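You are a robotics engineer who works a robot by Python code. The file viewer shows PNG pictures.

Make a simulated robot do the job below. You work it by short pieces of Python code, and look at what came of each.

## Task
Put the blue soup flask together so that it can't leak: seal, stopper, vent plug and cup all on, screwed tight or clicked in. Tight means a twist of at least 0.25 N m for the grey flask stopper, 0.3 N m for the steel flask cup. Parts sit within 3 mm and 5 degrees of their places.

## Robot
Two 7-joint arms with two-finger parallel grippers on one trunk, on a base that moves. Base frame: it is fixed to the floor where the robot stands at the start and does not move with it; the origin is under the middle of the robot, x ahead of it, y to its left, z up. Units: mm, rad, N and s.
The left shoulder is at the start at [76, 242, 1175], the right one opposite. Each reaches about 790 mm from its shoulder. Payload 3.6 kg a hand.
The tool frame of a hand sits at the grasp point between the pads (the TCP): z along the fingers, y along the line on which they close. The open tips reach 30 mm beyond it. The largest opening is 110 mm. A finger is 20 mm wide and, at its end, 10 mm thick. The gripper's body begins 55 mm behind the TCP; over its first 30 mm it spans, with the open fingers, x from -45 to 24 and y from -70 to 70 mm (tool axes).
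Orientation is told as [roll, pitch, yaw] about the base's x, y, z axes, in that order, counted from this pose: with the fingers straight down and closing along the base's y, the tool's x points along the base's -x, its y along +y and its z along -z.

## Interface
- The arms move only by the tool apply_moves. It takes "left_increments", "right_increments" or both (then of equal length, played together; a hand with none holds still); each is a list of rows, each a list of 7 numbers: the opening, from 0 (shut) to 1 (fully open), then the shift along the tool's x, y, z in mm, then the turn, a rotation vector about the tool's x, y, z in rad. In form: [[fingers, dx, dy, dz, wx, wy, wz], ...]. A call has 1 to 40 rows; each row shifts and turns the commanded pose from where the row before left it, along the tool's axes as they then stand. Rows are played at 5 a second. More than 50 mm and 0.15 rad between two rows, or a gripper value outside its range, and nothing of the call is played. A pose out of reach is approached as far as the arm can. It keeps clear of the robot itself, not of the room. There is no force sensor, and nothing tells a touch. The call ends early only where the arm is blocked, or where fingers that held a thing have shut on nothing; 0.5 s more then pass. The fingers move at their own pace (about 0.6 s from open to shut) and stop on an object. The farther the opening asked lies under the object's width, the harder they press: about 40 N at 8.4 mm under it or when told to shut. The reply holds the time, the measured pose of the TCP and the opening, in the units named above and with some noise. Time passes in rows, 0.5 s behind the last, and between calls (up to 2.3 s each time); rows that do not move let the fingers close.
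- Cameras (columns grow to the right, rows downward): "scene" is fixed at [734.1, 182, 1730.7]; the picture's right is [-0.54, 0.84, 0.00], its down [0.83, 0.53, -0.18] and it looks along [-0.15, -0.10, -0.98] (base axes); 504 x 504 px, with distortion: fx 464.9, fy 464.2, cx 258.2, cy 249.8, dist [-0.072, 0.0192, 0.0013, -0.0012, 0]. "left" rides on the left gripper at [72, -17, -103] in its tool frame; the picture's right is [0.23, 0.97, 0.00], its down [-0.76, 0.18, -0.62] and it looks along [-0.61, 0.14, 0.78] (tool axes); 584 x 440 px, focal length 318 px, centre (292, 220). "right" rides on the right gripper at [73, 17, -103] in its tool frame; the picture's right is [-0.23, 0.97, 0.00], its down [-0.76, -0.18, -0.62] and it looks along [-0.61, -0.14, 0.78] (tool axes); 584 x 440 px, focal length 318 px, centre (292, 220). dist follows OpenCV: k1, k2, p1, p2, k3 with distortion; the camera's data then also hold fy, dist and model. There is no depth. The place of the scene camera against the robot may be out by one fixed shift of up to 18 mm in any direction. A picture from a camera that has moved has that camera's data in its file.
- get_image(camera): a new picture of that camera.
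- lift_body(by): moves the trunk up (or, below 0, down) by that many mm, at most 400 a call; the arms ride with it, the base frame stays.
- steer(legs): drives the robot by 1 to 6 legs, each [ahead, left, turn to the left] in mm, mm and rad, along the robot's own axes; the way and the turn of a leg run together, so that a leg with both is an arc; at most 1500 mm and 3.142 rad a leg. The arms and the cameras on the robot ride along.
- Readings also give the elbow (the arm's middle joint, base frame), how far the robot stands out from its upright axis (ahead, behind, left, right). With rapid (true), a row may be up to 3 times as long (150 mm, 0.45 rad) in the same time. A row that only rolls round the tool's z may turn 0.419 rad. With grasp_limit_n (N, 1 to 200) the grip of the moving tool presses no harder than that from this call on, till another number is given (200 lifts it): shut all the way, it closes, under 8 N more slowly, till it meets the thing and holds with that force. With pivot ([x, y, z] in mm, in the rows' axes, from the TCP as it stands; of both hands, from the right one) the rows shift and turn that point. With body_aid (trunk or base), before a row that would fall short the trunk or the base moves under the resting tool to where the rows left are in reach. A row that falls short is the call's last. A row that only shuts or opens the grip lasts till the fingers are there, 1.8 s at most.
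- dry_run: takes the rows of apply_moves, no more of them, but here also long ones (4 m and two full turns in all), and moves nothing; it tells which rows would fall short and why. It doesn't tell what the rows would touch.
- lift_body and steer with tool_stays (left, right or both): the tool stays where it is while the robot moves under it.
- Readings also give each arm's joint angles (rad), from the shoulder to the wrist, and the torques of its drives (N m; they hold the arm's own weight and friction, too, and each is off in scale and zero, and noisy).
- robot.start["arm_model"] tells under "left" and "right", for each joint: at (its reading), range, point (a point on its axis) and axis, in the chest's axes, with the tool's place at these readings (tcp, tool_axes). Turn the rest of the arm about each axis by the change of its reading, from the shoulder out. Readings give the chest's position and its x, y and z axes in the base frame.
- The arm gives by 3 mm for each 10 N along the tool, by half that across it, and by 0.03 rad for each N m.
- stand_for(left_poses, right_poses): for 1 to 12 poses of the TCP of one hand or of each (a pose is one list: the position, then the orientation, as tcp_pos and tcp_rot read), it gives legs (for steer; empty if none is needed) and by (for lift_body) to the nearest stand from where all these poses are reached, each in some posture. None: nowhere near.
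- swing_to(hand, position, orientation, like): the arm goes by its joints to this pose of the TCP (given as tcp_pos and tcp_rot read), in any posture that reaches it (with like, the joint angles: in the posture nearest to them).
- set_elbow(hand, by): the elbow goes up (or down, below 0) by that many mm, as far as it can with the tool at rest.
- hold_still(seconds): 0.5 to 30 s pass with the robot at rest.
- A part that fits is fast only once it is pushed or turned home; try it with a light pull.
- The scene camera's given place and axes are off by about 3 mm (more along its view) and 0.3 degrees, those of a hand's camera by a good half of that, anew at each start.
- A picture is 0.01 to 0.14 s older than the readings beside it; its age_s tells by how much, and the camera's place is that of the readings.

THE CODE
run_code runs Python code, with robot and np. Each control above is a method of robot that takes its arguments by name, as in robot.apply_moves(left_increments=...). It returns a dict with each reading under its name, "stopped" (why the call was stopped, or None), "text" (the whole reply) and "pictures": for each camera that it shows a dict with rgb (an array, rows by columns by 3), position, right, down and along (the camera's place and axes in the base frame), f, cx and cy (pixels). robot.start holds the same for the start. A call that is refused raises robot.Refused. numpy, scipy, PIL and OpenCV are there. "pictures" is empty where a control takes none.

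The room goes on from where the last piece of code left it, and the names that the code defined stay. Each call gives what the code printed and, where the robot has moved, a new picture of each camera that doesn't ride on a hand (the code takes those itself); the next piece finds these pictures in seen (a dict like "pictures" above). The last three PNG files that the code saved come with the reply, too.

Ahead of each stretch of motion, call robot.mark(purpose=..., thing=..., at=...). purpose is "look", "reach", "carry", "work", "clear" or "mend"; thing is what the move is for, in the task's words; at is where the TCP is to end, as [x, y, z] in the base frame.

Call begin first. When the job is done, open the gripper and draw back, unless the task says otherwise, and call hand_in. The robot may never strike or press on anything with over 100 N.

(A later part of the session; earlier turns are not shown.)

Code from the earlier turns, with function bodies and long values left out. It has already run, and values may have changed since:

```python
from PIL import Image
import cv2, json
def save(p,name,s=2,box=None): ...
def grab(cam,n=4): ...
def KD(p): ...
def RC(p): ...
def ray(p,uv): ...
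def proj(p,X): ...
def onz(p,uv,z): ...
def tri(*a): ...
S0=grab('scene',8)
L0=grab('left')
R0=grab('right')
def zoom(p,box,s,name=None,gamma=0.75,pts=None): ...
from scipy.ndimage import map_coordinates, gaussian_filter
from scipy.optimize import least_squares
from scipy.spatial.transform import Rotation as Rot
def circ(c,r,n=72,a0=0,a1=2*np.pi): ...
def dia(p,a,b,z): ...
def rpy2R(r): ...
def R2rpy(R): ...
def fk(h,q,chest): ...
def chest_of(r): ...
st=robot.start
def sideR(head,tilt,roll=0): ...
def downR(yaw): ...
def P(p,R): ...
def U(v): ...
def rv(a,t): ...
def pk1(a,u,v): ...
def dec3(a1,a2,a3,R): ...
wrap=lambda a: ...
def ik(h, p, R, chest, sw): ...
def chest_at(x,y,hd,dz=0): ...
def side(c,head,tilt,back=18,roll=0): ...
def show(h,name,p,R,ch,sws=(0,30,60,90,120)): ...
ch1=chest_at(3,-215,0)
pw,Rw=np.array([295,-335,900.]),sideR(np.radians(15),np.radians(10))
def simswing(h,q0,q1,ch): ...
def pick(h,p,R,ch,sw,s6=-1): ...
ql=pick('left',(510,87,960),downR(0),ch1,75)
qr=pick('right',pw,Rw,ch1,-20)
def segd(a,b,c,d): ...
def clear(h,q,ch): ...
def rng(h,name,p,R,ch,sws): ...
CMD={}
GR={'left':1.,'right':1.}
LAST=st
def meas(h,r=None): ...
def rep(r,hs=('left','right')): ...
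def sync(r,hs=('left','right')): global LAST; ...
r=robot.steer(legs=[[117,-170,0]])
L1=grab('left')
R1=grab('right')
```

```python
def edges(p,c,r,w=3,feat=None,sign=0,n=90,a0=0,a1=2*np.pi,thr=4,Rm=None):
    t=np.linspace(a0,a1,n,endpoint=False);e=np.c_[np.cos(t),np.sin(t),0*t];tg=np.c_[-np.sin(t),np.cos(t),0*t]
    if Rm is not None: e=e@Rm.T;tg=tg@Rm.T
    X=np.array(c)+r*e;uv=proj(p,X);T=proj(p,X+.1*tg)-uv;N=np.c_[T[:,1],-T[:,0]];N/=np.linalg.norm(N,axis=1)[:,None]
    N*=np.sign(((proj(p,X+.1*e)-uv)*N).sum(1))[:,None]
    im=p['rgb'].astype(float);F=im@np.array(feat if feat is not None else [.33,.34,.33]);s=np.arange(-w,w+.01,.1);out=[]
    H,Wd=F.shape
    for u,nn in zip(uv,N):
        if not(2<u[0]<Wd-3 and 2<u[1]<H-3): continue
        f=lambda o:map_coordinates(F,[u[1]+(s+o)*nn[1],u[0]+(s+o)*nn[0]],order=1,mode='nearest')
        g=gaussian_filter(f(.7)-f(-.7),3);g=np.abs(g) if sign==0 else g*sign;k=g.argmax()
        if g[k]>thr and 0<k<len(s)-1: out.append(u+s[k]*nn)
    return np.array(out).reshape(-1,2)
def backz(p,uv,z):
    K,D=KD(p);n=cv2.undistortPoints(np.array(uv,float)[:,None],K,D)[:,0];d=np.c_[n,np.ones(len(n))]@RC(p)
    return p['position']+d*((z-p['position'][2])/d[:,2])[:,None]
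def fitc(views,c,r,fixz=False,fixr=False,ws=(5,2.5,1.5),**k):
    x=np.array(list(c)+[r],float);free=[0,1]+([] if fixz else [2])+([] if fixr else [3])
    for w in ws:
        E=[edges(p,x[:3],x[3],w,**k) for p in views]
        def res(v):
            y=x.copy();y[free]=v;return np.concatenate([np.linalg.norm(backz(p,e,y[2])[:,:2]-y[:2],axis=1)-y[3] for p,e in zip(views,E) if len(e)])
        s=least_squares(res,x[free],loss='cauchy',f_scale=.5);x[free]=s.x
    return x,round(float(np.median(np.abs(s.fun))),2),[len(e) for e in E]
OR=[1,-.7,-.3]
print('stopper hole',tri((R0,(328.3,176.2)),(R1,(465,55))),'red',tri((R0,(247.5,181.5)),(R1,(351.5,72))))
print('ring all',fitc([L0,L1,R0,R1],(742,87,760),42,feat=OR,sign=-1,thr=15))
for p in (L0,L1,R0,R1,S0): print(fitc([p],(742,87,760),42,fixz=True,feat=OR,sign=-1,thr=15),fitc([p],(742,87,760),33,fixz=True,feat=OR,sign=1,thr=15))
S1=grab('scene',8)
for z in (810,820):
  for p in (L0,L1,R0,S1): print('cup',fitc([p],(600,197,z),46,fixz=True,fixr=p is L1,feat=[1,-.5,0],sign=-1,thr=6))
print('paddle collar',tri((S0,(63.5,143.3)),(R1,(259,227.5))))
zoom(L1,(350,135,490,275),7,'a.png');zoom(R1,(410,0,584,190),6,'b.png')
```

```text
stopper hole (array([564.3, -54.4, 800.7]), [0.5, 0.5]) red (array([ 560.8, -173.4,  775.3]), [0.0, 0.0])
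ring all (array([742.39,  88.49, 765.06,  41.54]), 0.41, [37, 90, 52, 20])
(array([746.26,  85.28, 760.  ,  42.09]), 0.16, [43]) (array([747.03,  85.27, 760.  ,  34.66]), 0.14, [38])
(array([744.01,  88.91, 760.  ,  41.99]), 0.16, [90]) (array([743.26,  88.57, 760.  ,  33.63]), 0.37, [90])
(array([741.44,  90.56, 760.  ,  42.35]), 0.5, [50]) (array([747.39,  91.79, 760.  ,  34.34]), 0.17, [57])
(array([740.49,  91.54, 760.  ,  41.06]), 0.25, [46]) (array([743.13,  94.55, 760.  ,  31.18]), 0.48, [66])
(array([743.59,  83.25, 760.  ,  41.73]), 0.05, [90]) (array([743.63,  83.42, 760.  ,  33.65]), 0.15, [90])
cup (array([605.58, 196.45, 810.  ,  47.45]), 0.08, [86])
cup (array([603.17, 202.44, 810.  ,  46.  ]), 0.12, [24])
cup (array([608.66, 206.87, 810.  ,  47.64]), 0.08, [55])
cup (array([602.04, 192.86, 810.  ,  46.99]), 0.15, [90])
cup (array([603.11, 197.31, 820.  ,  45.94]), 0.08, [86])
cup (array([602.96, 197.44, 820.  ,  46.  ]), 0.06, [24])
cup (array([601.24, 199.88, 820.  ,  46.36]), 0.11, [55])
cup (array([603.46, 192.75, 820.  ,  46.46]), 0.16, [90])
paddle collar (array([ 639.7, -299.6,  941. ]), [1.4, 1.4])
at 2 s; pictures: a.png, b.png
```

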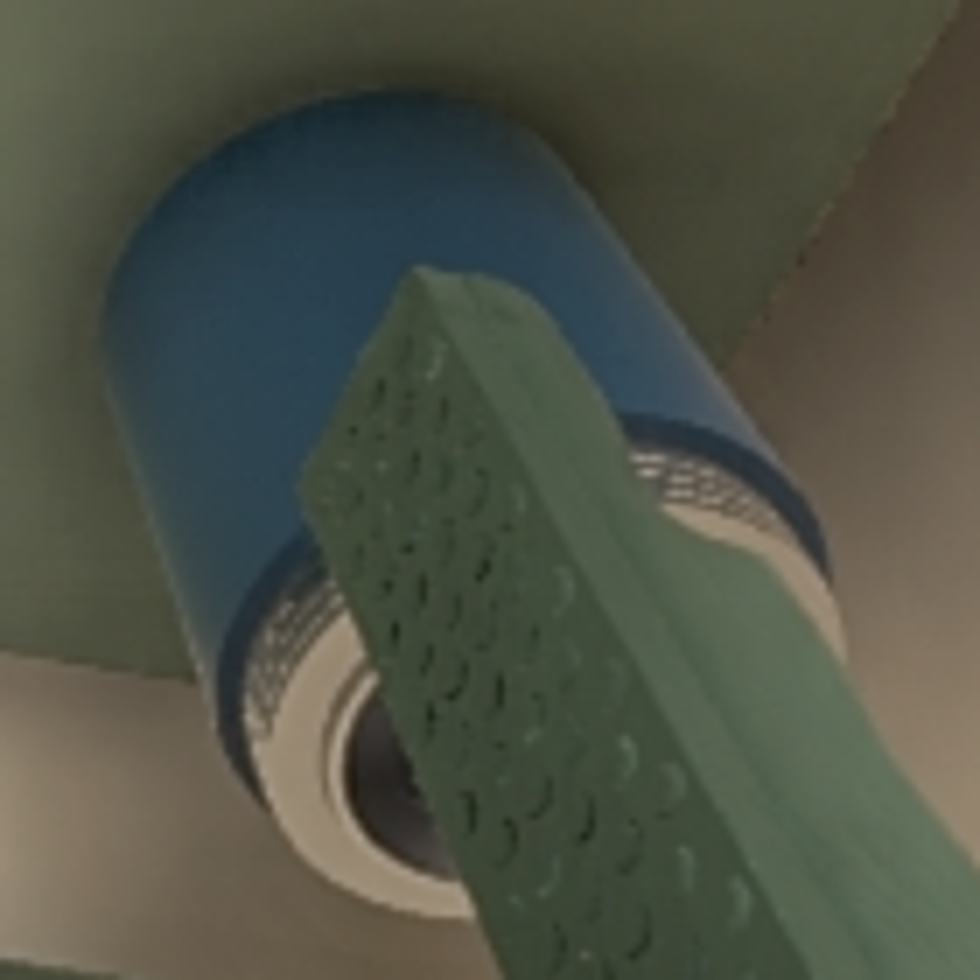

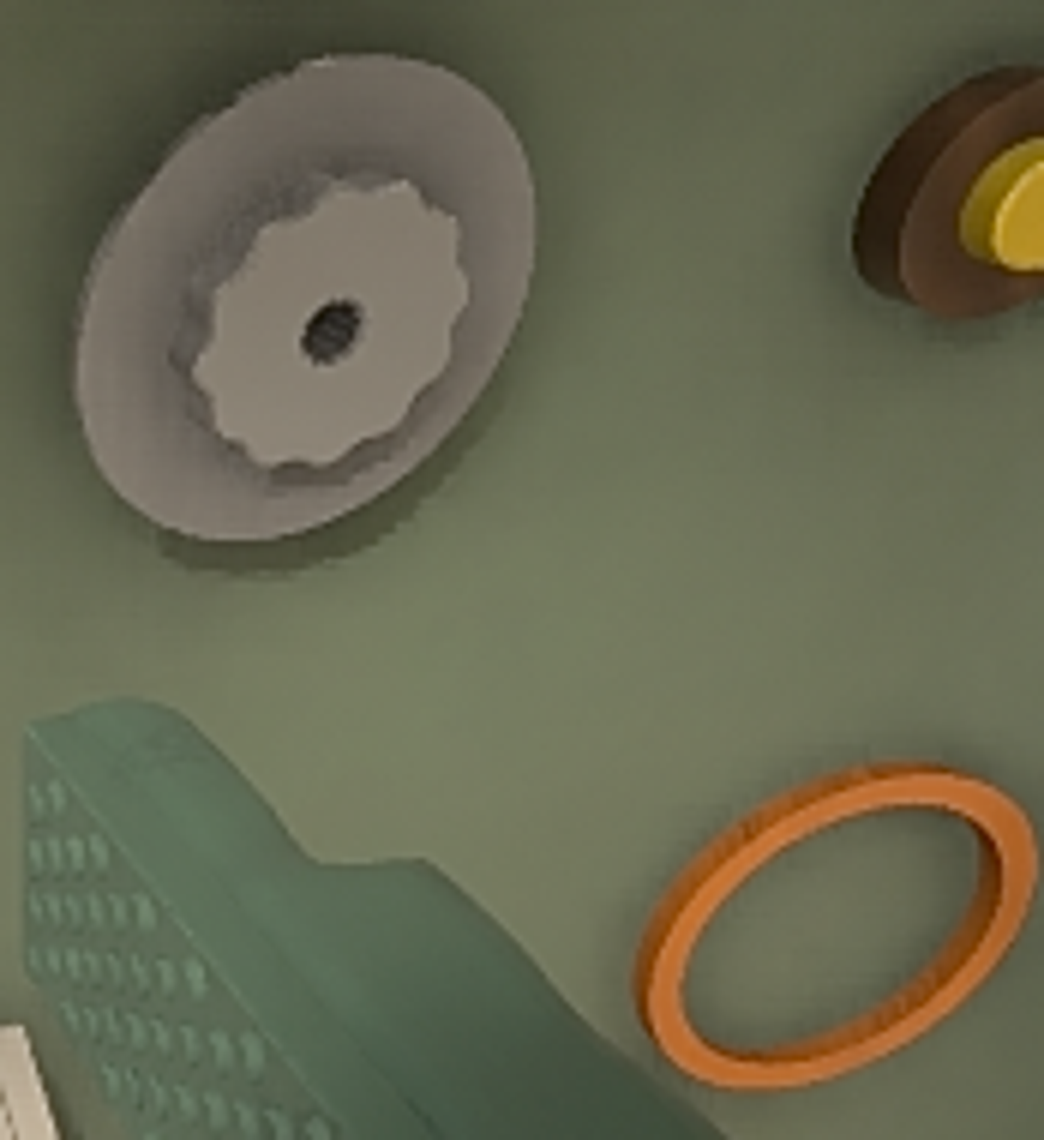

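```python
def fixS(p):
    p=dict(p);p['position']=np.array(p['position'])+[-.5,4.6,0];return p
def fitpts(vp,c,r,fixz=False,fixr=False,fixxy=False):
    x=np.array(list(c)+[r],float);free=([] if fixxy else [0,1])+([] if fixz else [2])+([] if fixr else [3])
    def res(v):
        y=x.copy();y[free]=v;return np.concatenate([np.linalg.norm(backz(p,e,y[2])[:,:2]-y[:2],axis=1)-y[3] for p,e in vp])
    s=least_squares(res,x[free],loss='cauchy',f_scale=1);x[free]=s.x;return x,np.abs(s.fun).max().round(2)
def zp(pts,box,s): return (np.array(pts,float)+.5)/s+np.array(box[:2])-.5
b=(350,135)
Sf=fixS(S1)
eS=edges(Sf,(828.5,244.2,880),41.8,2,feat=[1,0,0],sign=-1)[::6]
top=fitpts([(L1,zp([(265,770),(275,715),(310,650),(340,615),(285,830),(340,885),(400,912),(460,918),(680,505),(740,525),(800,570),(838,625)],b,7)),(Sf,eS)],(829,244,880),42);print('top',top)
print('shoulder',fitpts([(L1,zp([(215,700),(225,640),(260,575),(305,530),(630,410),(700,425),(770,470),(815,525)],b,7))],(*top[0][:2],865),46,fixxy=True))
print('foot',fitpts([(L1,zp([(100,330),(120,255),(180,175),(260,120),(380,90),(480,105),(540,140)],b,7)),(L0,zp([(255,325),(320,268),(400,237),(480,230),(570,252),(650,305),(700,360)],(200,170),8))],(*top[0][:2],760),46))

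def rows_from(h,poses,grips):
    p,R=CMD[h];out=[]
    for (p2,R2),g in zip(poses,grips):
        out.append([float(np.clip(g,0,1))]+[float(v) for v in R.T@(p2-p)]+[float(v) for v in Rot.from_matrix(R.T@R2).as_rotvec()]);p,R=p2,R2
    return out
def interp(a,b,s):
    return a[0]*(1-s)+b[0]*s, a[1]@Rot.from_rotvec(Rot.from_matrix(a[1].T@b[1]).as_rotvec()*s).as_matrix()
def resample(dense,v=40,w=.135,n=None,ease=True):
    c=[0]
    for a,b in zip(dense,dense[1:]): c.append(c[-1]+max(np.linalg.norm(b[0]-a[0])/v,Rot.from_matrix(a[1].T@b[1]).magnitude()/w,1e-9))
    c=np.array(c);n=n or max(1,int(np.ceil(c[-1]+(1 if ease and c[-1]>1 else 0))))
    st_=np.ones(n)
    if ease and n>2: st_[0]=st_[-1]=.5
    out=[]
    for s in np.cumsum(st_)/st_.sum()*c[-1]:
        i=min(np.searchsorted(c,s,'right')-1,len(dense)-2);out.append(interp(dense[i],dense[i+1],(s-c[i])/(c[i+1]-c[i])))
    return out
def path(h,wps,v=40,w=.135,n=None,blend=25):
    wp=[CMD[h]]+[(np.array(p,float),R) for p,R in wps];d=[wp[0]]
    for a,b,c in zip(wp,wp[1:],wp[2:]):
        s1=min(.45,blend/max(np.linalg.norm(b[0]-a[0]),1));s2=min(.45,blend/max(np.linalg.norm(c[0]-b[0]),1))
        A=interp(b,a,s1);C=interp(b,c,s2)
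        for t in np.linspace(0,1,9): d.append(interp(interp(A,b,t),interp(b,C,t),t))
    d.append(wp[-1]);return resample(d,v,w,n)
def dls(h,q,poses,ch):
    q=np.array(q,float);out=[]
    for p,R in poses:
        for _ in range(8):
            p0,Rr,_p=fk(h,q,ch);e=np.r_[(p-p0)/300,Rot.from_matrix(R@Rr.T).as_rotvec()];J=np.zeros((6,7))
            for i in range(7):
                qq=q.copy();qq[i]+=1e-4;p1,R1_,_p=fk(h,qq,ch);J[:,i]=np.r_[(p1-p0)/300,Rot.from_matrix(R1_@Rr.T).as_rotvec()]/1e-4
            q=q+J.T@np.linalg.solve(J@J.T+1e-3*np.eye(6),e*.6)
        out.append(q.copy())
    return out
ch=chest_of(LAST)
pre=side((829,244,838),30,8,135);pre=(pre[0]+[0,0,25],pre[1]);print(pre[0])
rng('left','pre',*pre,ch,(0,15,30,45,60))
q0=np.array(LAST['left_joint angles']);q1=pick('left',*pre,ch,30,1);simswing('left',q0,q1,ch)
ps=path('left',[pre]);print(len(ps))
for (p,R),q in list(zip(ps,dls('left',q0,ps,ch)))[::2]: print(p.round(),R[:,2],q,fk('left',q,ch)[2][3].round())
print(robot.dry_run(left_increments=rows_from('left',ps,[1]*len(ps)))['text'])
```

```text
top (array([828.76, 244.04, 877.69,  41.63]), np.float64(1.43))
shoulder (array([828.76, 244.04, 861.64,  45.43]), np.float64(0.77))
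foot (array([827.6 , 242.61, 762.46,  45.27]), np.float64(0.97))
[713.22 177.16 881.79]
pre 0:c159(j4 1.7,2.0,0.7,0.7) 15:c124(j4 1.7,2.0,0.9,0.9) 30:c84(j4 1.7,2.0,1.1,1.0) 45:c42(j4 1.7,2.0,1.3,1.1) 60:c0(j4 1.7,2.0,1.4,1.2)
   neg 0:c159(j4 1.7,-0.8,-0.7,-2.0) 15:c124(j4 1.7,-0.7,-0.9,-1.8) 30:c84(j4 1.7,-0.6,-1.1,-1.6) 45:c42(j4 1.7,-0.4,-1.3,-1.4) 60:c0(j4 1.7,-0.3,-1.4,-1.1)
[ 719.   73. 1020.] [-0.  0. -1.] elb [ 478.  -33. 1092.] dev 0.0
[709. 144. 996.] [-0.01  0.24 -0.97] elb [ 473.   -7. 1055.] dev 42.0
[699. 205. 983.] [-0.01  0.47 -0.88] elb [ 461.   19. 1019.] dev 84.0
[694. 251. 979.] [ 0.04  0.68 -0.74] elb [443.  46. 985.] dev 119.0
[697. 279. 979.] [ 0.13  0.82 -0.55] elb [418.  72. 955.] dev 141.0
[706. 286. 975.] [ 0.28  0.89 -0.36] elb [388.  99. 929.] dev 143.0
[718. 269. 961.] [ 0.48  0.85 -0.21] elb [353. 125. 910.] dev 121.0
[724. 231. 930.] [ 0.69  0.72 -0.13] elb [316. 151. 897.] dev 73.0
[713. 177. 882.] [ 0.86  0.5  -0.14] elb [277. 177. 891.] dev 0.0
22
[ 718.   75. 1018.] [-0.01  0.04 -1.  ] [ 1.36 -0.41  0.7   1.21  0.93  2.8   1.35] [ 477.  -34. 1089.]
[ 718.   85. 1005.] [-0.03  0.21 -0.98] [ 1.29 -0.39  0.57  1.19  0.98  2.68  1.29] [ 471.  -32. 1072.]
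[717.  95. 991.] [-0.02  0.38 -0.92] [ 1.2  -0.38  0.45  1.2   1.05  2.53  1.23] [ 462.  -32. 1049.]
[717. 105. 978.] [ 0.03  0.53 -0.85] [ 1.09 -0.37  0.33  1.24  1.13  2.37  1.18] [ 448.  -32. 1023.]
[716. 115. 965.] [ 0.11  0.65 -0.75] [ 0.98 -0.35  0.22  1.31  1.21  2.19  1.13] [430. -29. 994.]
[716. 125. 951.] [ 0.22  0.74 -0.64] [ 0.85 -0.31  0.11  1.39  1.31  2.01  1.08] [407. -20. 964.]
[715. 135. 938.] [ 0.34  0.78 -0.52] [ 0.72 -0.25  0.01  1.47  1.42  1.83  1.04] [381.  -3. 934.]
[715. 145. 925.] [ 0.47  0.78 -0.41] [ 0.6  -0.16 -0.07  1.55  1.54  1.64  0.99] [353.  22. 909.]
[714. 155. 912.] [ 0.6   0.74 -0.3 ] [ 0.49 -0.04 -0.14  1.61  1.68  1.45  0.96] [325.  56. 890.]
[714. 165. 898.] [ 0.73  0.65 -0.22] [ 0.4   0.1  -0.2   1.66  1.81  1.26  0.93] [298.  98. 880.]
[713. 175. 885.] [ 0.83  0.53 -0.15] [ 0.33  0.25 -0.25  1.68  1.95  1.07  0.93] [276. 144. 881.]
every row is in reach
at 2 s; pictures: scene
```

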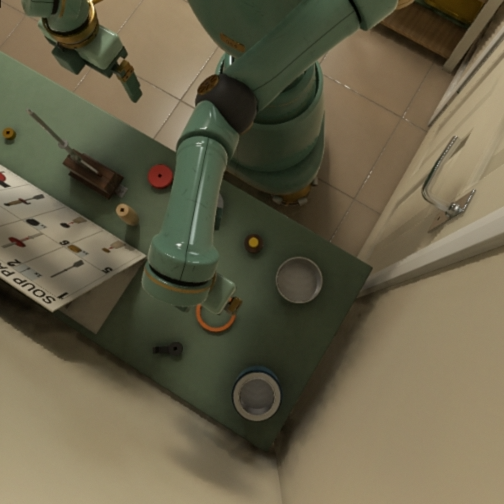

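```python
def play(left=None,right=None,gl=None,gr=None,dry=False,quiet=False,**kw):
    global LAST
    n=max(len(left or []),len(right or []));args={};fin={}
    for h,ps,g in(('left',left,gl),('right',right,gr)):
        if ps is None: continue
        ps=list(ps)+[ps[-1]]*(n-len(ps));g=GR[h] if g is None else g
        g=[g]*n if np.isscalar(g) else list(g)+[g[-1]]*(n-len(g))
        args[h+'_increments']=rows_from(h,ps,g);fin[h]=(ps[-1],g[-1])
    d=robot.dry_run(**args)['text']
    if dry or 'every row is in reach' not in d:
        print('DRY',n,d)
        if not dry: raise RuntimeError('not in reach')
        return
    r=robot.apply_moves(**args,**kw);LAST=r
    for h,(p,g) in fin.items(): CMD[h]=p;GR[h]=g
    if not quiet:
        rep(r,list(fin))
        for h in fin: print('   err',h,*err(h))
    if r['stopped']: print(r['text']);raise RuntimeError('stopped')
    return r
def err(h):
    p,R=meas(h);return p-CMD[h][0],Rot.from_matrix(R@CMD[h][1].T).as_rotvec()*1000
robot.mark(purpose='reach',thing='blue soup flask',at=[float(v) for v in pre[0]])
play(left=ps)
L2=grab('left');save(L2,'l.png')
```

```text
t 7.2 stopped None base [116.0, -169.0, -0.002] chest [175.5, -169.5, 1177.4]
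left [712.8, 175.9, 881.1] [0.017, 1.432, -2.601] w 109.9 elb [275.1, 180.6, 894.7] 
   q [0.354, 0.394, -0.38, 1.677, 1.984, 1.121, 0.993] tq [14.33, 2.48, 3.63, 5.54, -0.7, -0.33, -0.01]
   err left [-0.42 -1.26 -0.69] [-1.61 -1.91  0.16]
at 7 s; pictures: scene, l.png
```

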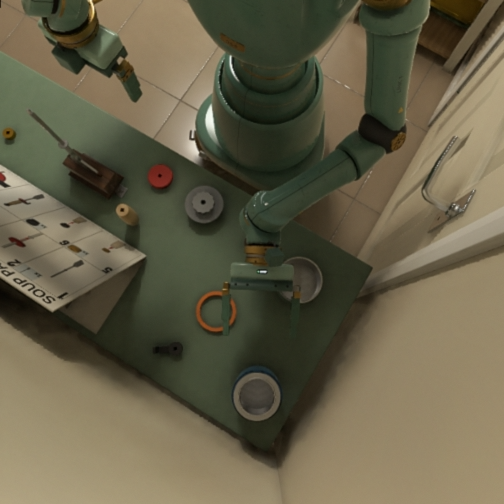

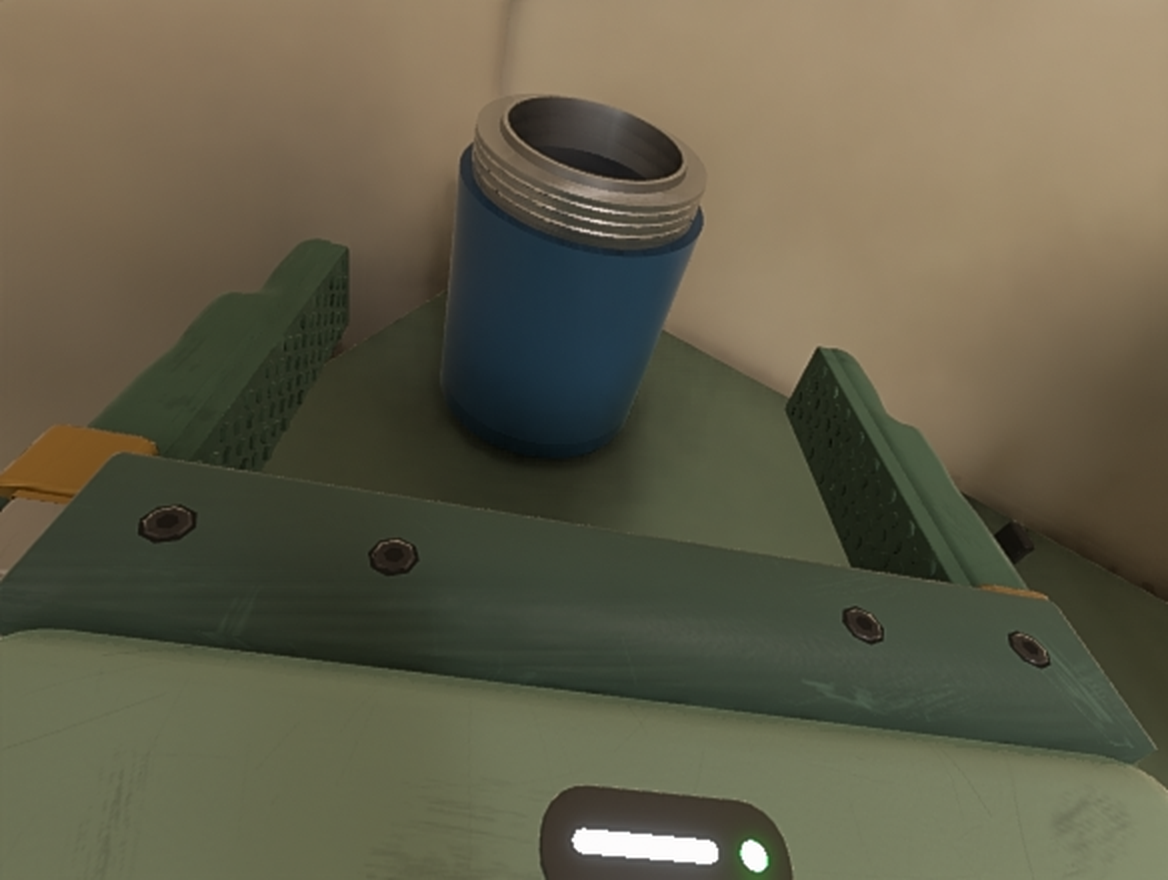

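```python
b=(220,40)
zoom(L2,(220,40,365,140),8,'a.png',pts=np.vstack([proj(L2,circ((828.8,244,877.7),41.6)),proj(L2,circ((828.8,244,861.6),45.4))]))
BASE=(245,-145,.52)
ql=np.array(LAST['left_joint angles']);qr=np.array(LAST['right_joint angles'])
for s in np.linspace(0,1,8): 
    chs=chest_at(*(np.array([116,-169,0])*(1-s)+np.array(BASE)*s));ql=dls('left',ql,[CMD['left']],chs)[-1]
def simseq(h,q,ch,seq):
    print('start',q,fk(h,q,ch)[2][3].round(),clear(h,q,ch))
    for n,T in seq:
        ps=resample([fk(h,q,ch)[:2],(np.array(T[0],float),T[1])]);qs=dls(h,q,ps,ch);q=qs[-1]
        print(n,q,fk(h,q,ch)[2][3].round(),round(min(clear(h,x,ch) for x in qs)))
simseq('left',ql,chs,[('corner',side((829,244,843),15,11,15)),('hold',side((720,85,843),8,11,15)),('back',side((640,110,873),12,11,15)),('cup',side((603,197,803),18,14,15)),('up',side((603,197,900),18,14,15)),('r1',side((600,180,900),18,0,15,1.57)),('r2',side((590,170,890),18,-14,15,3.14))])
simseq('right',qr,chs,[(n,(p,downR(y))) for n,p,y in(('pre',(742,70,900),1.8),('ring',(742,88,791),1.8),('W',(720,85,950),1.8),('stophi',(564,-55,900),1.8),('stop',(564,-55,812),1.8),('W',(720,85,950),1.8),('plug',(583,78,805),1.8),('hand',(590,170,940),1.8),('Whi',(720,85,1010),1.8))])
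```

```text
start [ 0.41  0.08 -0.76  1.65  1.91  1.    0.9 ] [271. 152. 877.] 98.68236375220496
corner [ 0.75  0.1  -0.78  1.1   2.29  0.44  1.15] [349. 206. 927.] 46
hold [ 0.41  0.17 -0.95  1.68  2.16  0.76  0.92] [255. 173. 877.] 48
back [ 0.24  0.34 -0.92  2.03  2.12  0.94  0.8 ] [185. 194. 876.] 86
cup [ 0.14  0.49 -0.8   1.91  2.05  0.78  1.1 ] [139. 220. 889.] 60
up [ 0.25  0.57 -0.81  2.22  2.28  1.08  0.75] [154. 254. 904.] 26
r1 [ 0.35  0.63 -1.07  2.1   1.76  1.1  -0.34] [163. 275. 916.] 5
r2 [ 0.28  0.57 -1.09  1.9   1.24  1.11 -1.53] [157. 252. 902.] 6
start [ 2.14  0.45 -1.71  1.96 -1.77  1.78 -2.23] [ 718. -281. 1288.] 115.10302676516784
pre [ 1.8   0.22 -1.97  1.34 -1.82  1.44 -3.76] [ 719. -202. 1186.] 69
ring [ 1.56  0.08 -2.01  1.04 -1.85  1.29 -3.8 ] [ 694. -167. 1110.] 51
W [ 1.89  0.19 -1.94  1.38 -1.78  1.52 -3.74] [ 713. -194. 1216.] 53
stophi [ 1.85  0.42 -2.01  2.26 -2.14  1.42 -2.97] [ 735. -261. 1200.] 63
stop [ 1.66  0.36 -2.14  2.13 -2.33  1.31 -2.91] [ 731. -247. 1140.] 27
W [ 1.9   0.19 -1.95  1.38 -1.77  1.51 -3.74] [ 712. -194. 1218.] 32
plug [ 1.63  0.04 -2.05  1.59 -2.05  1.29 -3.18] [ 691. -154. 1131.] 66
hand [ 1.85 -0.15 -1.88  1.28 -1.81  1.54 -3.49] [ 653. -103. 1202.] 72
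Whi [ 2.    0.2  -1.9   1.39 -1.74  1.63 -3.8 ] [ 708. -200. 1250.] 105
at 7 s; pictures: a.png
```

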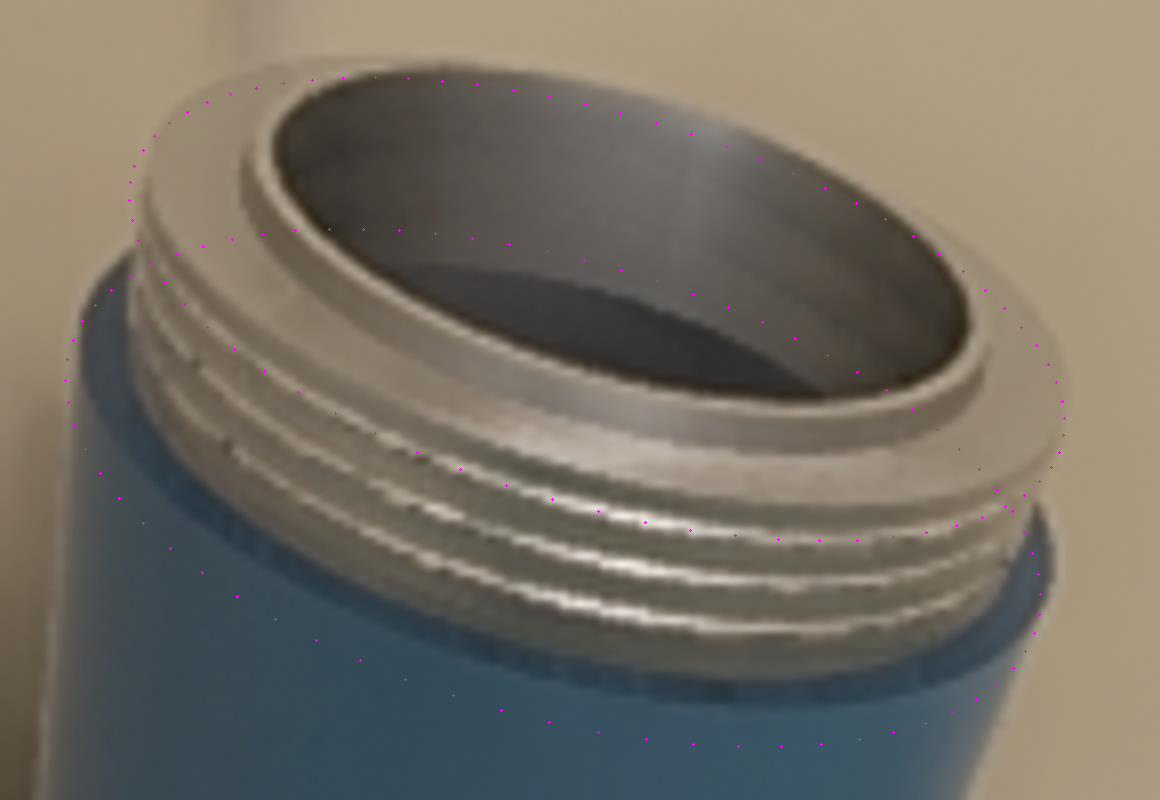

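```python
def leg_to(x,y,hd):
    x0,y0,h0=LAST['robot x, y, heading'];d=rv([0,0,1],-h0)[:2,:2]@np.array([x-x0,y-y0]);t=hd-h0
    V=np.eye(2) if abs(t)<1e-4 else np.array([[np.sin(t),np.cos(t)-1],[1-np.cos(t),np.sin(t)]])/t
    return [float(v) for v in np.linalg.solve(V,d)]+[float(t)]
robot.mark(purpose='reach',thing='seal',at=[628,-5,1080])
r=robot.steer(legs=[leg_to(*BASE)],tool_stays='left');sync(r);rep(r);print(r['text'][:300])
L3=grab('left');R2=grab('right');save(R2,'r.png')
def tipshow(h,p):
    pos,R=meas(h);w=LAST[h+'_width']/2
    X=[pos+R@[x,y,z] for y in(-w,w) for x,z in [(x,30) for x in np.linspace(-10,10,9)]+[(x,z) for x in(-10,10) for z in range(-30,30,5)]]
    return proj(p,np.array(X))
zoom(L3,(90,100,480,300),3.5,'a.png',pts=tipshow('left',L3));zoom(R2,(90,100,480,300),3.5,'b.png',pts=tipshow('right',R2))
```

```text
t 12.0 stopped None base [243.9, -147.1, 0.522] chest [294.2, -117.7, 1177.9]
left [711.4, 176.6, 880.5] [-0.006, 1.43, -2.619] w 109.9 elb [272.2, 151.0, 877.4] 
   q [0.393, 0.075, -0.766, 1.665, 1.902, 1.009, 0.892] tq [12.7, -3.77, 1.44, 6.45, -0.57, -0.29, 0.03]
right [631.8, -3.0, 1081.4] [-0.001, 0.002, 0.524] w 110.0 elb [720.7, -279.2, 1287.4] 
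   q [2.136, 0.452, -1.712, 1.957, -1.766, 1.78, -2.234] tq [9.53, 1.71, 10.35, -0.87, 0.02, 0.06, -0.07]
t: 12.0
left_tcp_pos: [711.4, 176.6, 880.5]
left_tcp_rot: [-0.006, 1.43, -2.619]
left_width: 109.9
left_joint angles: [0.393, 0.075, -0.766, 1.665, 1.902, 1.009, 0.892]
left_joint torques: [12.7, -3.77, 1.44, 6.45, -0.57, -0.29, 0.03]
left_elbow: [272.2, 151.0, 877.4]
right_tcp_pos: [631.8, -3.0, 10
at 12 s; pictures: scene, r.png, a.png, b.png
```

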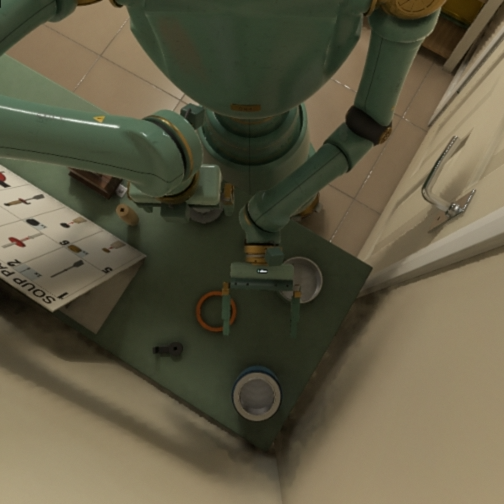

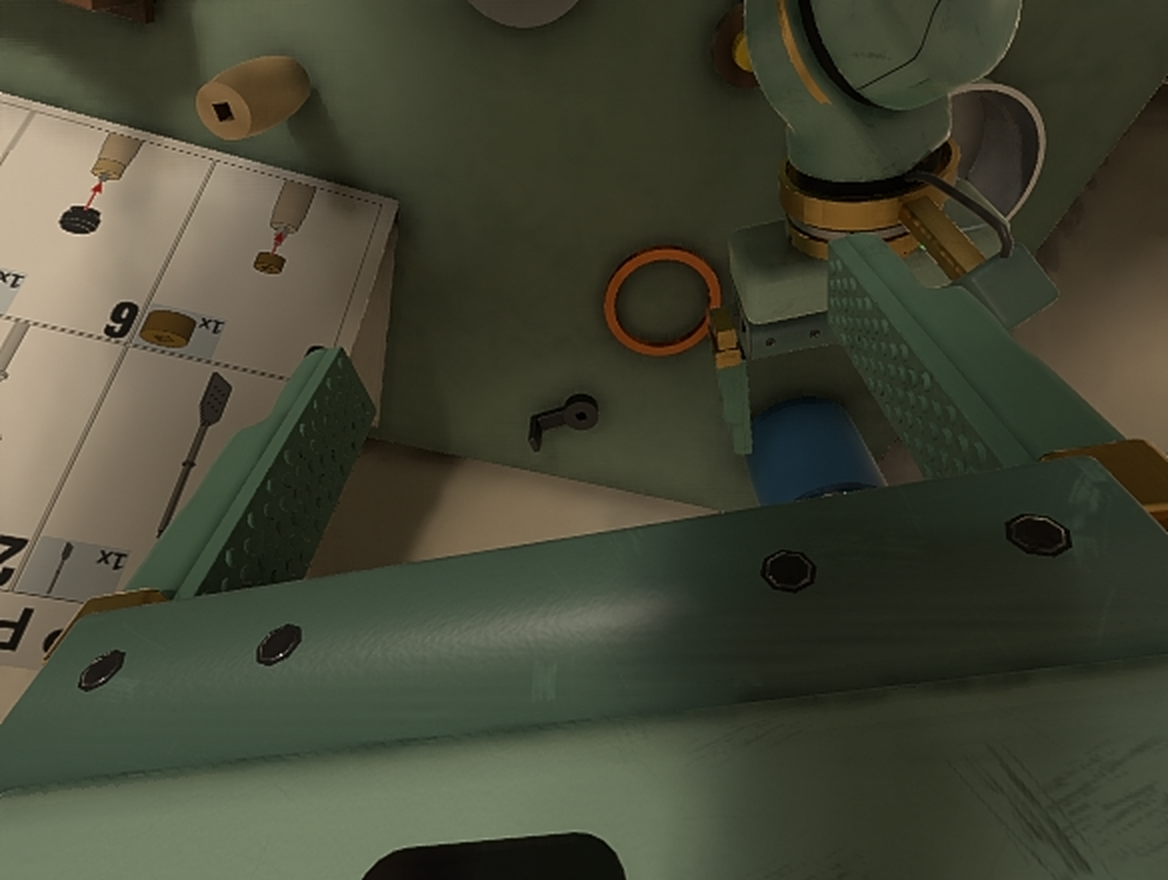

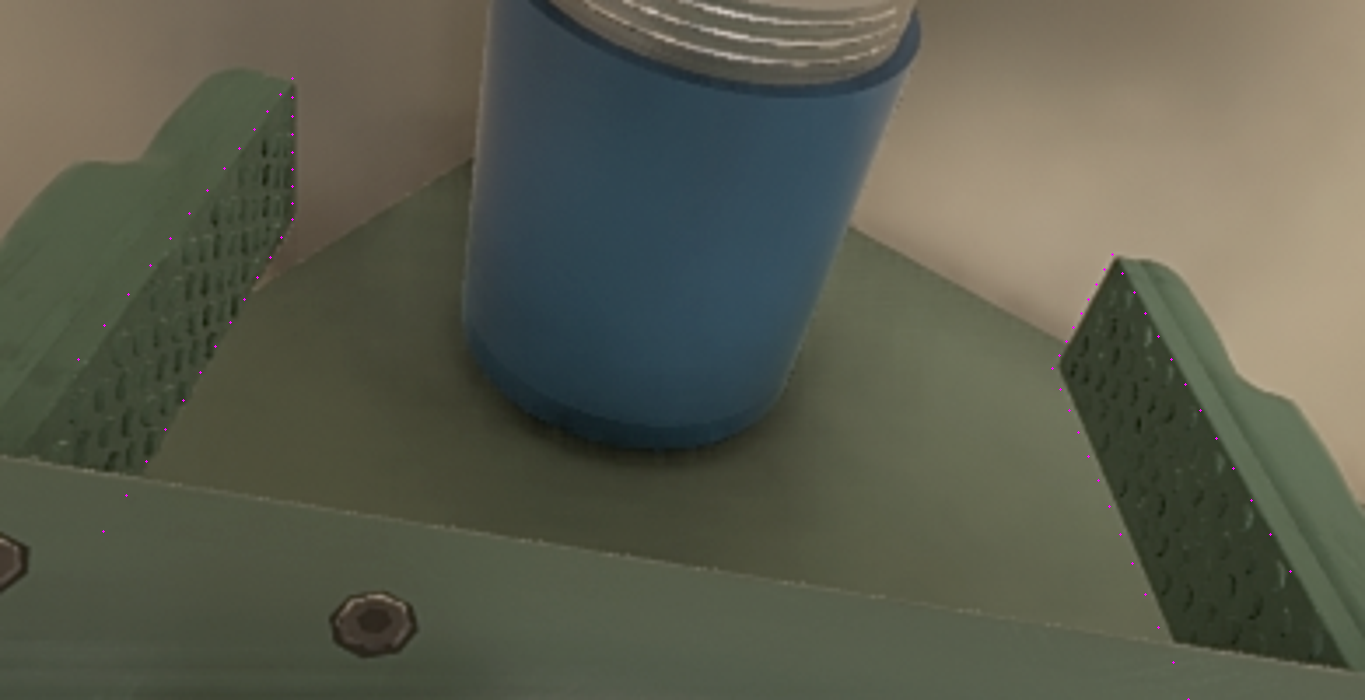

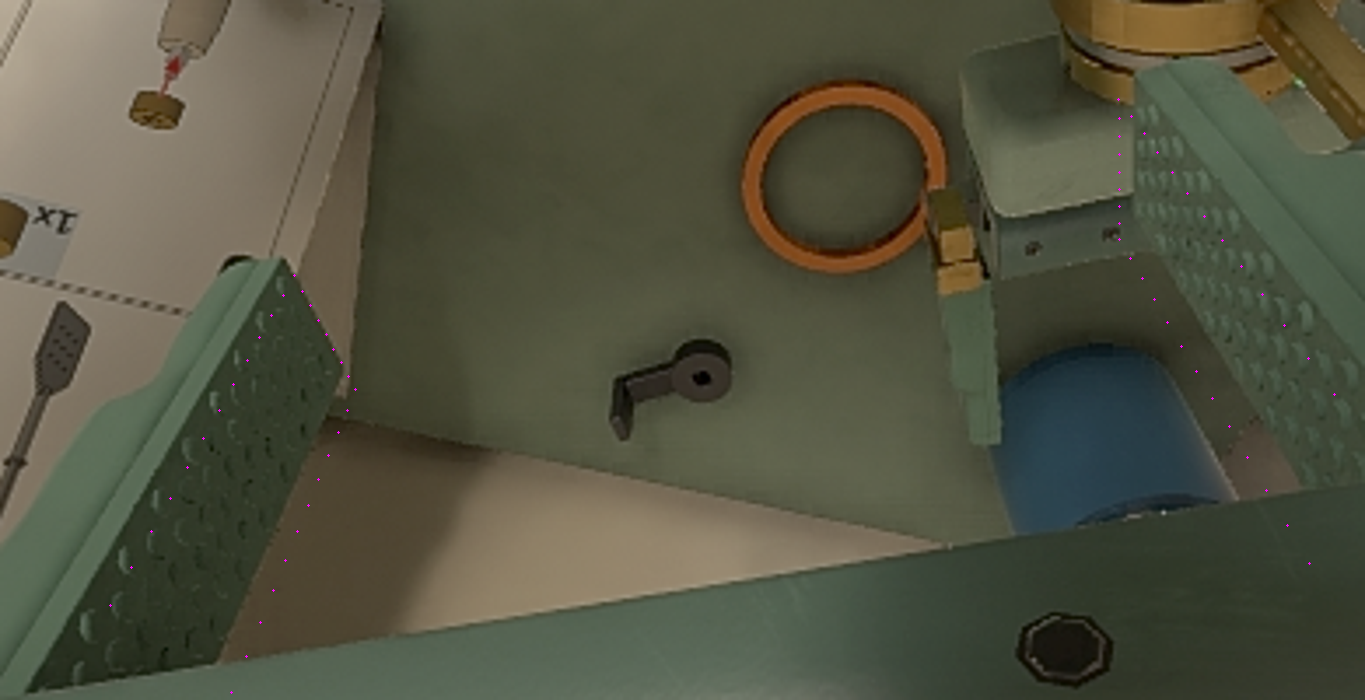

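```python
def montage(ims,name,cols=2):
    h=max(i.shape[0] for i in ims);w=max(i.shape[1] for i in ims);rws=(len(ims)+cols-1)//cols;M=np.zeros((h*rws,w*cols,3),np.uint8)
    for k,i in enumerate(ims): M[k//cols*h:k//cols*h+i.shape[0],k%cols*w:k%cols*w+i.shape[1]]=i
    Image.fromarray(M).save(name)
montage([zoom(R1,(85,165,195,305),6),zoom(R1,(405,110,515,250),6)],'a.png')
montage([zoom(L3,(85,110,195,250),6),zoom(L3,(385,165,495,305),6)],'b.png')
MOUNT={}
for h,p in(('left',L3),('right',R2)):
    rs=[robot.get_image(camera=h) for _ in range(3)];print(rs[0].keys(),[x['pictures'][h]['position'] for x in rs])
    pos,R=meas(h);MOUNT[h]=(R.T@(p['position']-pos),RC(p)@R);print(MOUNT[h][0],'\n',MOUNT[h][1].round(4).tolist())
```

```text
dict_keys(['stopped', 'text', 'taken', 'pictures']) [array([622.7, 144.3, 967.3]), array([622.7, 144.3, 967.3]), array([622.7, 144.3, 967.3])]
[  72.89  -16.91 -104.14] 
 [[0.2265, 0.9741, -0.0012], [-0.7616, 0.1763, -0.6236], [-0.6071, 0.1422, 0.7818]]
dict_keys(['stopped', 'text', 'taken', 'pictures']) [array([ 558.6,  -24.4, 1183.1]), array([ 558.6,  -24.4, 1183.1]), array([ 558.6,  -24.4, 1183.1])]
[  74.29   18.   -101.57] 
 [[-0.2271, 0.9738, -0.0016], [-0.7616, -0.1786, -0.6229], [-0.607, -0.1404, 0.7823]]
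at 12 s; pictures: a.png, b.png
```

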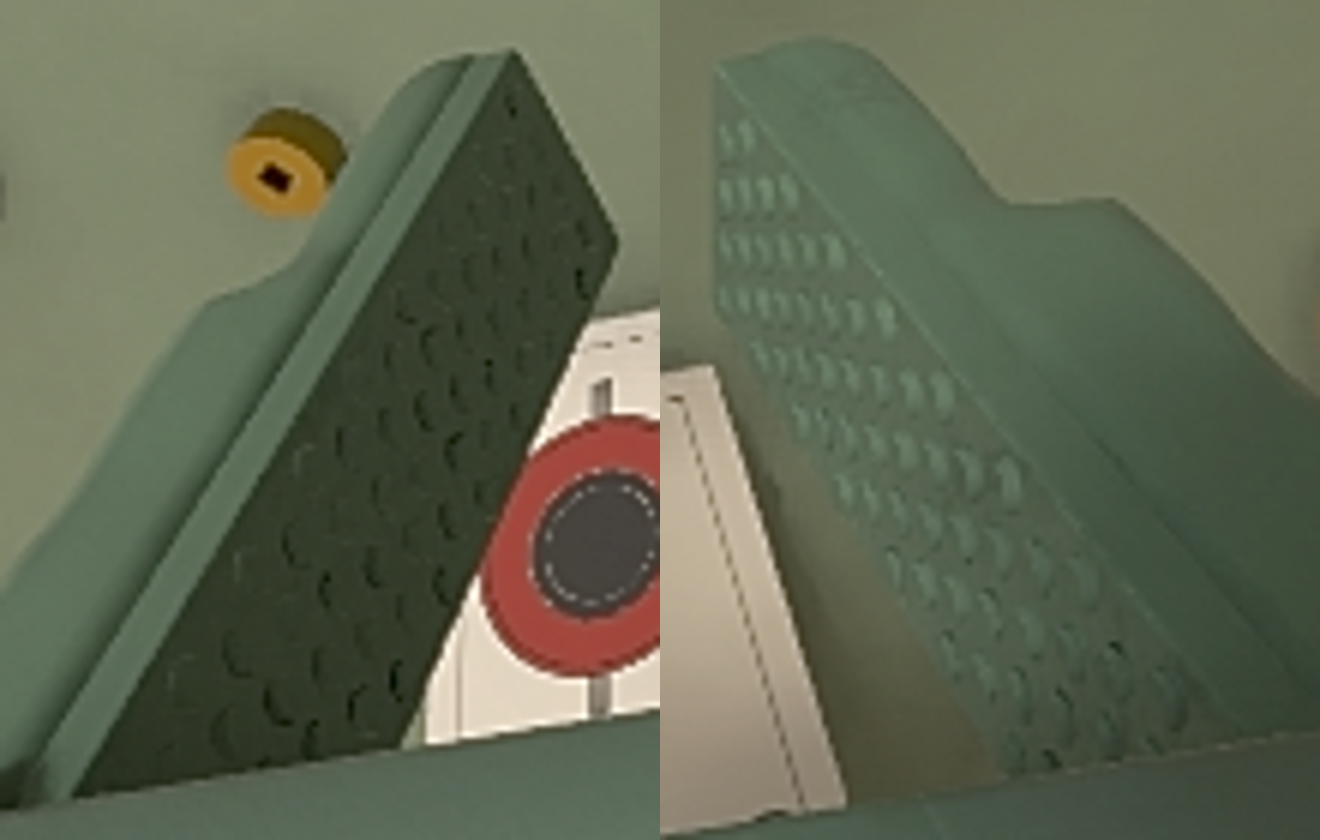

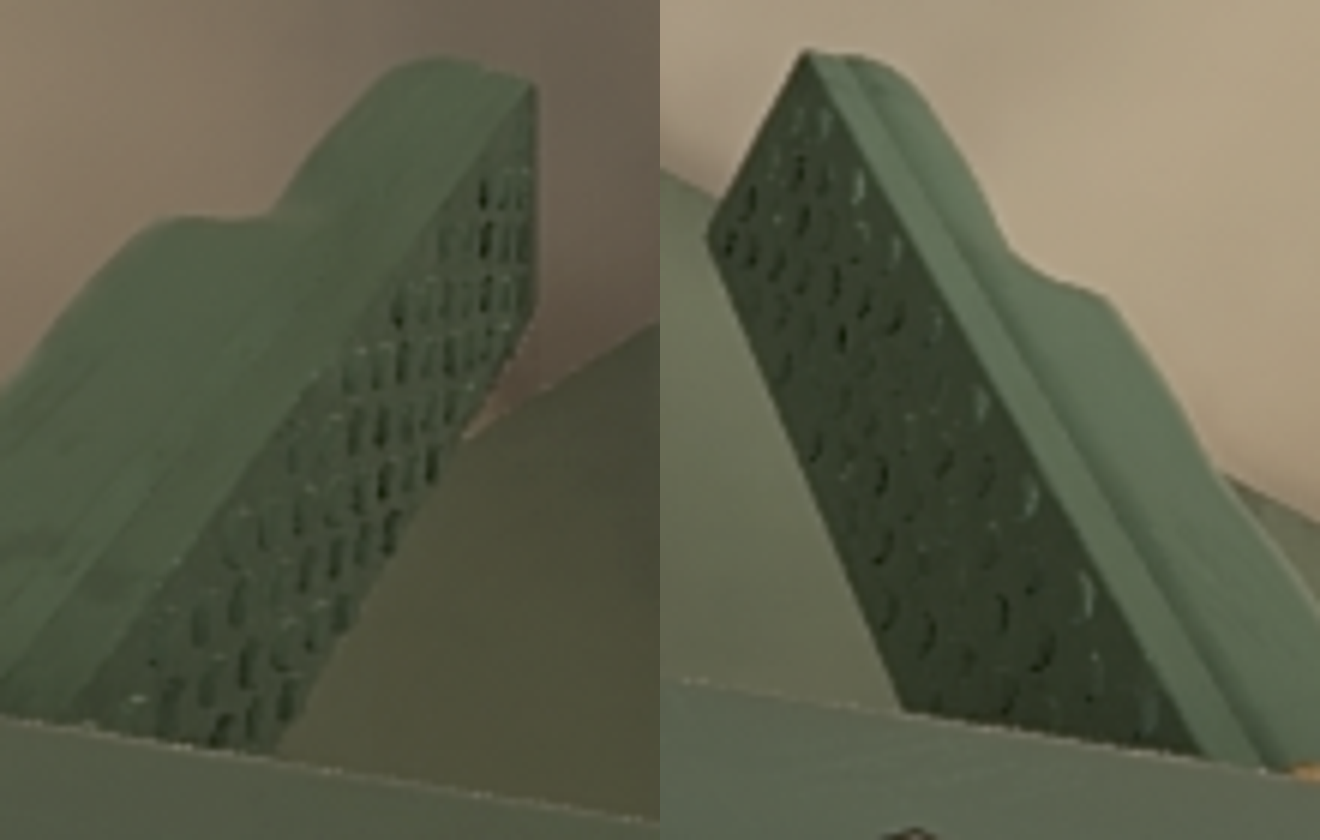

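```python
OBS={'left':[(L0,[601.1,241.6,1020.9],[-.001,.001,0]),(L1,[718.6,73,1021.2],[-.001,.002,0]),(L2,[712.8,175.9,881.1],[.017,1.432,-2.601]),(L3,[711.4,176.6,880.5],[-.006,1.43,-2.619])],
'right':[(R0,[405.1,-68,1079.8],[0,.002,0]),(R1,[524.1,-239.7,1079.7],[0,.002,0]),(R2,[631.8,-3,1081.4],[-.001,.002,.524])]}
def ortho(M): return Rot.from_matrix(M).as_matrix()
GIV={}
def upd_giv():
    for h,nom in(('left',[72,-17,-103]),('right',[73,17,-103])):
        Rg=Rot.from_matrix([RC(p)@rpy2R(r) for p,t,r in OBS[h]]).mean().as_matrix()
        ts=np.array([(ortho(RC(p)).T@Rg).T@(p['position']-t) for p,t,r in OBS[h]])
        GIV[h]=(np.clip(ts.mean(0),np.array(nom)-.45,np.array(nom)+.45),Rg);print(h,ts.mean(0),ts.std(0))
upd_giv()
FP={'right':dict(c=[((10,-55,30),zp([(514,48)],(85,165),6)[0]),((-10,-55,30),zp([(620,240)],(85,165),6)[0]),((10,55,30),zp([(53,62)],(405,110),6)[0]),((-10,55,30),zp([(54,306)],(405,110),6)[0])],
 l=[((10,-55),zp([(77,795)],(85,165),6)[0]),((-10,-55),zp([(425,685)],(85,165),6)[0]),((10,55),zp([(578,728)],(405,110),6)[0]),((-10,55),zp([(346,772)],(405,110),6)[0])]),
'left':dict(c=[((10,-55,30),zp([(537,82)],(85,110),6)[0]),((-10,-55,30),zp([(537,320)],(85,110),6)[0]),((10,55,30),zp([(146,48)],(385,165),6)[0]),((-10,55,30),zp([(43,238)],(385,165),6)[0])],
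 l=[((10,-55),zp([(65,718)],(85,110),6)[0]),((-10,-55),zp([(277,752)],(85,110),6)[0]),((10,55),zp([(543,757)],(385,165),6)[0]),((-10,55),zp([(243,710)],(385,165),6)[0])])}
TRUE={}
for h in FP:
    def cam(x):
        Rc=Rot.from_rotvec(x[3:6]).as_matrix()@GIV[h][1];return dict(position=GIV[h][0]+x[:3],right=Rc[0],down=Rc[1],along=Rc[2],f=317.9,cx=291.5,cy=219.5)
    def res(x):
        c=cam(x);o=[]
        for X,uv in FP[h]['c']: o+=list((proj(c,X)[0]-uv)/.4)
        for (a,b_),uv in FP[h]['l']:
            A,B=proj(c,[[a,b_,30],[a,b_,-20]]);d=U(B-A);o.append((d[0]*(uv-A)[1]-d[1]*(uv-A)[0])/.4)
        return np.r_[o,x[:3]/2,x[3:6]/.003]
    s=least_squares(res,np.zeros(6),x_scale=[1,1,1,.003,.003,.003]);print(h,s.x[:3],s.x[3:]*1000,s.fun);c=cam(s.x);TRUE[h]=(c['position'],RC(c));print(TRUE[h][0])
def toolpose(h,p):
    R=ortho(RC(p)).T@GIV[h][1];return p['position']-R@GIV[h][0],R
def cor(h,p):
    pos,R=toolpose(h,p);q=dict(p);Rc=TRUE[h][1]@R.T
    q.update(position=pos+R@TRUE[h][0],right=Rc[0],down=Rc[1],along=Rc[2],cx=291.5,cy=219.5,tool=(pos,R),raw=p);return q
def look(h,n=4):
    p=grab(h,n);OBS[h].append((p,LAST[h+'_tcp_pos'],LAST[h+'_tcp_rot']));return cor(h,p)
l0,l1,l2,l3=[cor('left',p) for p in(L0,L1,L2,L3)];r0,r1,r2=[cor('right',p) for p in(R0,R1,R2)]
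print('stopper hole',tri((r0,(328.3,176.2)),(r1,(464.9,54.8))))
print('cup',fitc([l0,l1,r0],(603,197,820),46,feat=[1,-.5,0],sign=-1,thr=6))
for p in (l0,l1,r0,r1,r2): print(fitc([p],(742,88,766),42,fixz=True,feat=[1,0,-.5],sign=-1,thr=15),fitc([p],(742,88,766),33,fixz=True,feat=[1,0,-.5],sign=1,thr=15))
b=(220,40)
topL1=zp([(265,770),(275,715),(310,650),(340,615),(285,830),(340,885),(400,912),(460,918),(680,505),(740,525),(800,570),(838,625)],(350,135),7)
topL2=zp([(146,170),(165,120),(250,70),(160,230),(230,310),(400,415),(600,482),(800,506),(950,495),(1040,455),(1070,380),(1020,285)],b,8)
top=fitpts([(l1,topL1),(l2,topL2)],(829,244,880),42);print('top',top)
print('lip',fitpts([(l2,zp([(272,150),(320,85),(430,65),(310,230),(450,320),(650,385),(820,400),(930,375),(972,320),(920,225)],b,8))],(*top[0][:2],885),30,fixxy=True))
print('shoulder',fitpts([(l2,zp([(80,330),(105,430),(230,545),(450,650),(700,703),(880,700),(1000,645),(1056,560)],b,8))],(*top[0][:2],865),46,fixxy=True))
```

```text
left [  73.17  -17.34 -103.54] [0.28 0.49 0.84]
right [  73.8    17.7  -102.32] [1.08 1.33 0.88]
right [-3.05 -0.56  3.48] [ 3.77 -0.33  0.67] [-0.63 -2.37  0.89  2.29  0.34 -1.72 -0.95  1.46 -1.72  3.61  1.47 -2.82 -1.52 -0.28  1.74  1.26 -0.11  0.22]
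[ 70.4   16.89 -99.07]
left [ 0.96 -0.09  0.07] [ 1.95  2.87 -3.27] [-0.21 -1.29  0.05  0.01 -0.09 -0.87 -0.36  1.92 -0.66  1.82  1.6  -2.44  0.48 -0.04  0.04  0.65  0.96 -1.09]
[  73.41  -17.42 -103.38]
stopper hole (array([569.1, -54.8, 798.2]), [0.1, 0.1])
cup (array([603.06, 197.51, 821.04,  45.89]), 0.28, [88, 23, 56])
(array([743.08,  86.79, 766.  ,  41.36]), 0.12, [48]) (array([743.31,  86.98, 766.  ,  34.35]), 0.12, [38])
(array([742.77,  88.61, 766.  ,  41.22]), 0.12, [90]) (array([742.81,  88.69, 766.  ,  33.96]), 0.08, [78])
(array([745.29,  89.27, 766.  ,  41.33]), 0.15, [65]) (array([745.41,  89.4 , 766.  ,  34.17]), 0.17, [65])
(array([745.17,  91.43, 766.  ,  41.5 ]), 0.17, [82]) (array([745.17,  91.47, 766.  ,  34.42]), 0.13, [90])
(array([744.08,  90.69, 766.  ,  41.27]), 0.14, [84]) (array([744.13,  90.54, 766.  ,  34.15]), 0.14, [88])
top (array([827.79, 242.42, 880.76,  40.96]), np.float64(1.17))
lip (array([827.79, 242.42, 884.28,  30.7 ]), np.float64(0.94))
shoulder (array([827.79, 242.42, 866.02,  44.68]), np.float64(1.18))
at 12 s; pictures: none, as the robot has not moved
```

```python
for h in FP:
    def cam(x):
        Rc=Rot.from_rotvec(x[3:6]).as_matrix()@GIV[h][1];return dict(position=GIV[h][0]+x[:3]@GIV[h][1],right=Rc[0],down=Rc[1],along=Rc[2],f=317.9,cx=291.5,cy=219.5)
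    def res(x):
        c=cam(x);o=[]
        for X,uv in FP[h]['c']: o+=list((proj(c,np.array(X)*[1+x[6]/10,1,1])[0]-uv)/.4)
        for (a,b_),uv in FP[h]['l']:
            a=a*(1+x[6]/10);A,B=proj(c,[[a,b_,30],[a,b_,-20]]);d=U(B-A);o.append((d[0]*(uv-A)[1]-d[1]*(uv-A)[0])/.4)
        return np.r_[o,x[:3]/[1.5,1.5,3],x[3:6]/.002]
    s=least_squares(res,np.zeros(7),x_scale=[1,1,1,.003,.003,.003,1]);print(h,s.x[:3],s.x[3:6]*1000,s.x[6],s.fun);c=cam(s.x);TRUE[h]=(c['position'],RC(c));print(TRUE[h][0])
l0,l1,l2,l3=[cor('left',p) for p in(L0,L1,L2,L3)];r0,r1,r2=[cor('right',p) for p in(R0,R1,R2)]
print('stopper hole',tri((r0,(328.3,176.2)),(r1,(464.9,54.8))))
RF=[1,0,-.5]
print('ring L',fitc([l0,l1],(742,88,766),42,feat=RF,sign=-1,thr=15),'R',fitc([r0,r1,r2],(744,90,766),41.3,ws=(2,1.5),feat=RF,sign=-1,thr=15))
print('top',fitpts([(l1,topL1),(l2,topL2)],(829,244,880),42))
print('ring foot',fitpts([(r1,zp([(650,920),(700,847),(770,795),(850,765),(920,762)],(410,0),6))],(*fitc([r1],(744,90,766),41.3,fixz=True,ws=(2,1.5),feat=RF,sign=-1,thr=15)[0][:2],760),41.3,fixxy=True,fixr=True))
CMD['left']=l3['tool'];CMD['right']=r2['tool'];print(CMD['left'][0],CMD['right'][0])
ch=chest_of(LAST)
simseq('right',np.array(LAST['right_joint angles']),ch,[(n,(p,downR(y))) for n,p,y in(('pre',(744,80,880),-1.3),('ring',(744,90,791),-1.3),('W',(720,85,950),-1.3))])
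```

```text
right [0.28 0.69 4.83] [0.73 0.45 0.86] -0.47955875102127593 [ 0.32 -0.21 -0.38  0.58  0.38  0.71 -0.74 -0.91 -0.25  0.52  0.29 -0.22  0.19  0.46  1.61  0.37  0.22  0.43]
[ 69.93  16.92 -99.2 ]
left [-0.1  -0.53 -0.42] [ 0.2   1.42 -2.74] -0.2989160778599085 [-0.15 -0.12 -0.09 -1.65 -0.67  0.65  0.27  1.05  0.1   0.32  0.67 -0.69 -0.07 -0.35 -0.14  0.1   0.71 -1.37]
[  73.08  -17.59 -103.45]
stopper hole (array([568.4, -54.8, 797.8]), [0.2, 0.2])
ring L (array([741.35,  88.31, 768.92,  40.95]), 0.23, [48, 90]) R (array([742.48,  89.36, 767.76,  41.12]), 0.26, [63, 82, 83])
top (array([826.8 , 241.92, 881.31,  40.81]), np.float64(1.26))
ring foot (array([743.9 ,  90.74, 756.9 ,  41.3 ]), np.float64(1.16))
[711.17 175.98 881.16] [ 630.76   -2.88 1080.4 ]
start [ 2.14  0.45 -1.71  1.96 -1.77  1.78 -2.23] [ 721. -278. 1288.] 114.37509436977285
pre [ 1.62  0.23 -1.76  1.28 -2.08  1.6  -0.73] [ 720. -201. 1137.] 43
ring [ 1.45  0.12 -1.78  1.05 -2.12  1.45 -0.76] [ 696. -177. 1082.] 36
W [ 1.75  0.24 -1.72  1.4  -2.05  1.72 -0.69] [ 723. -202. 1179.] 36
at 12 s; pictures: none, as the robot has not moved
```

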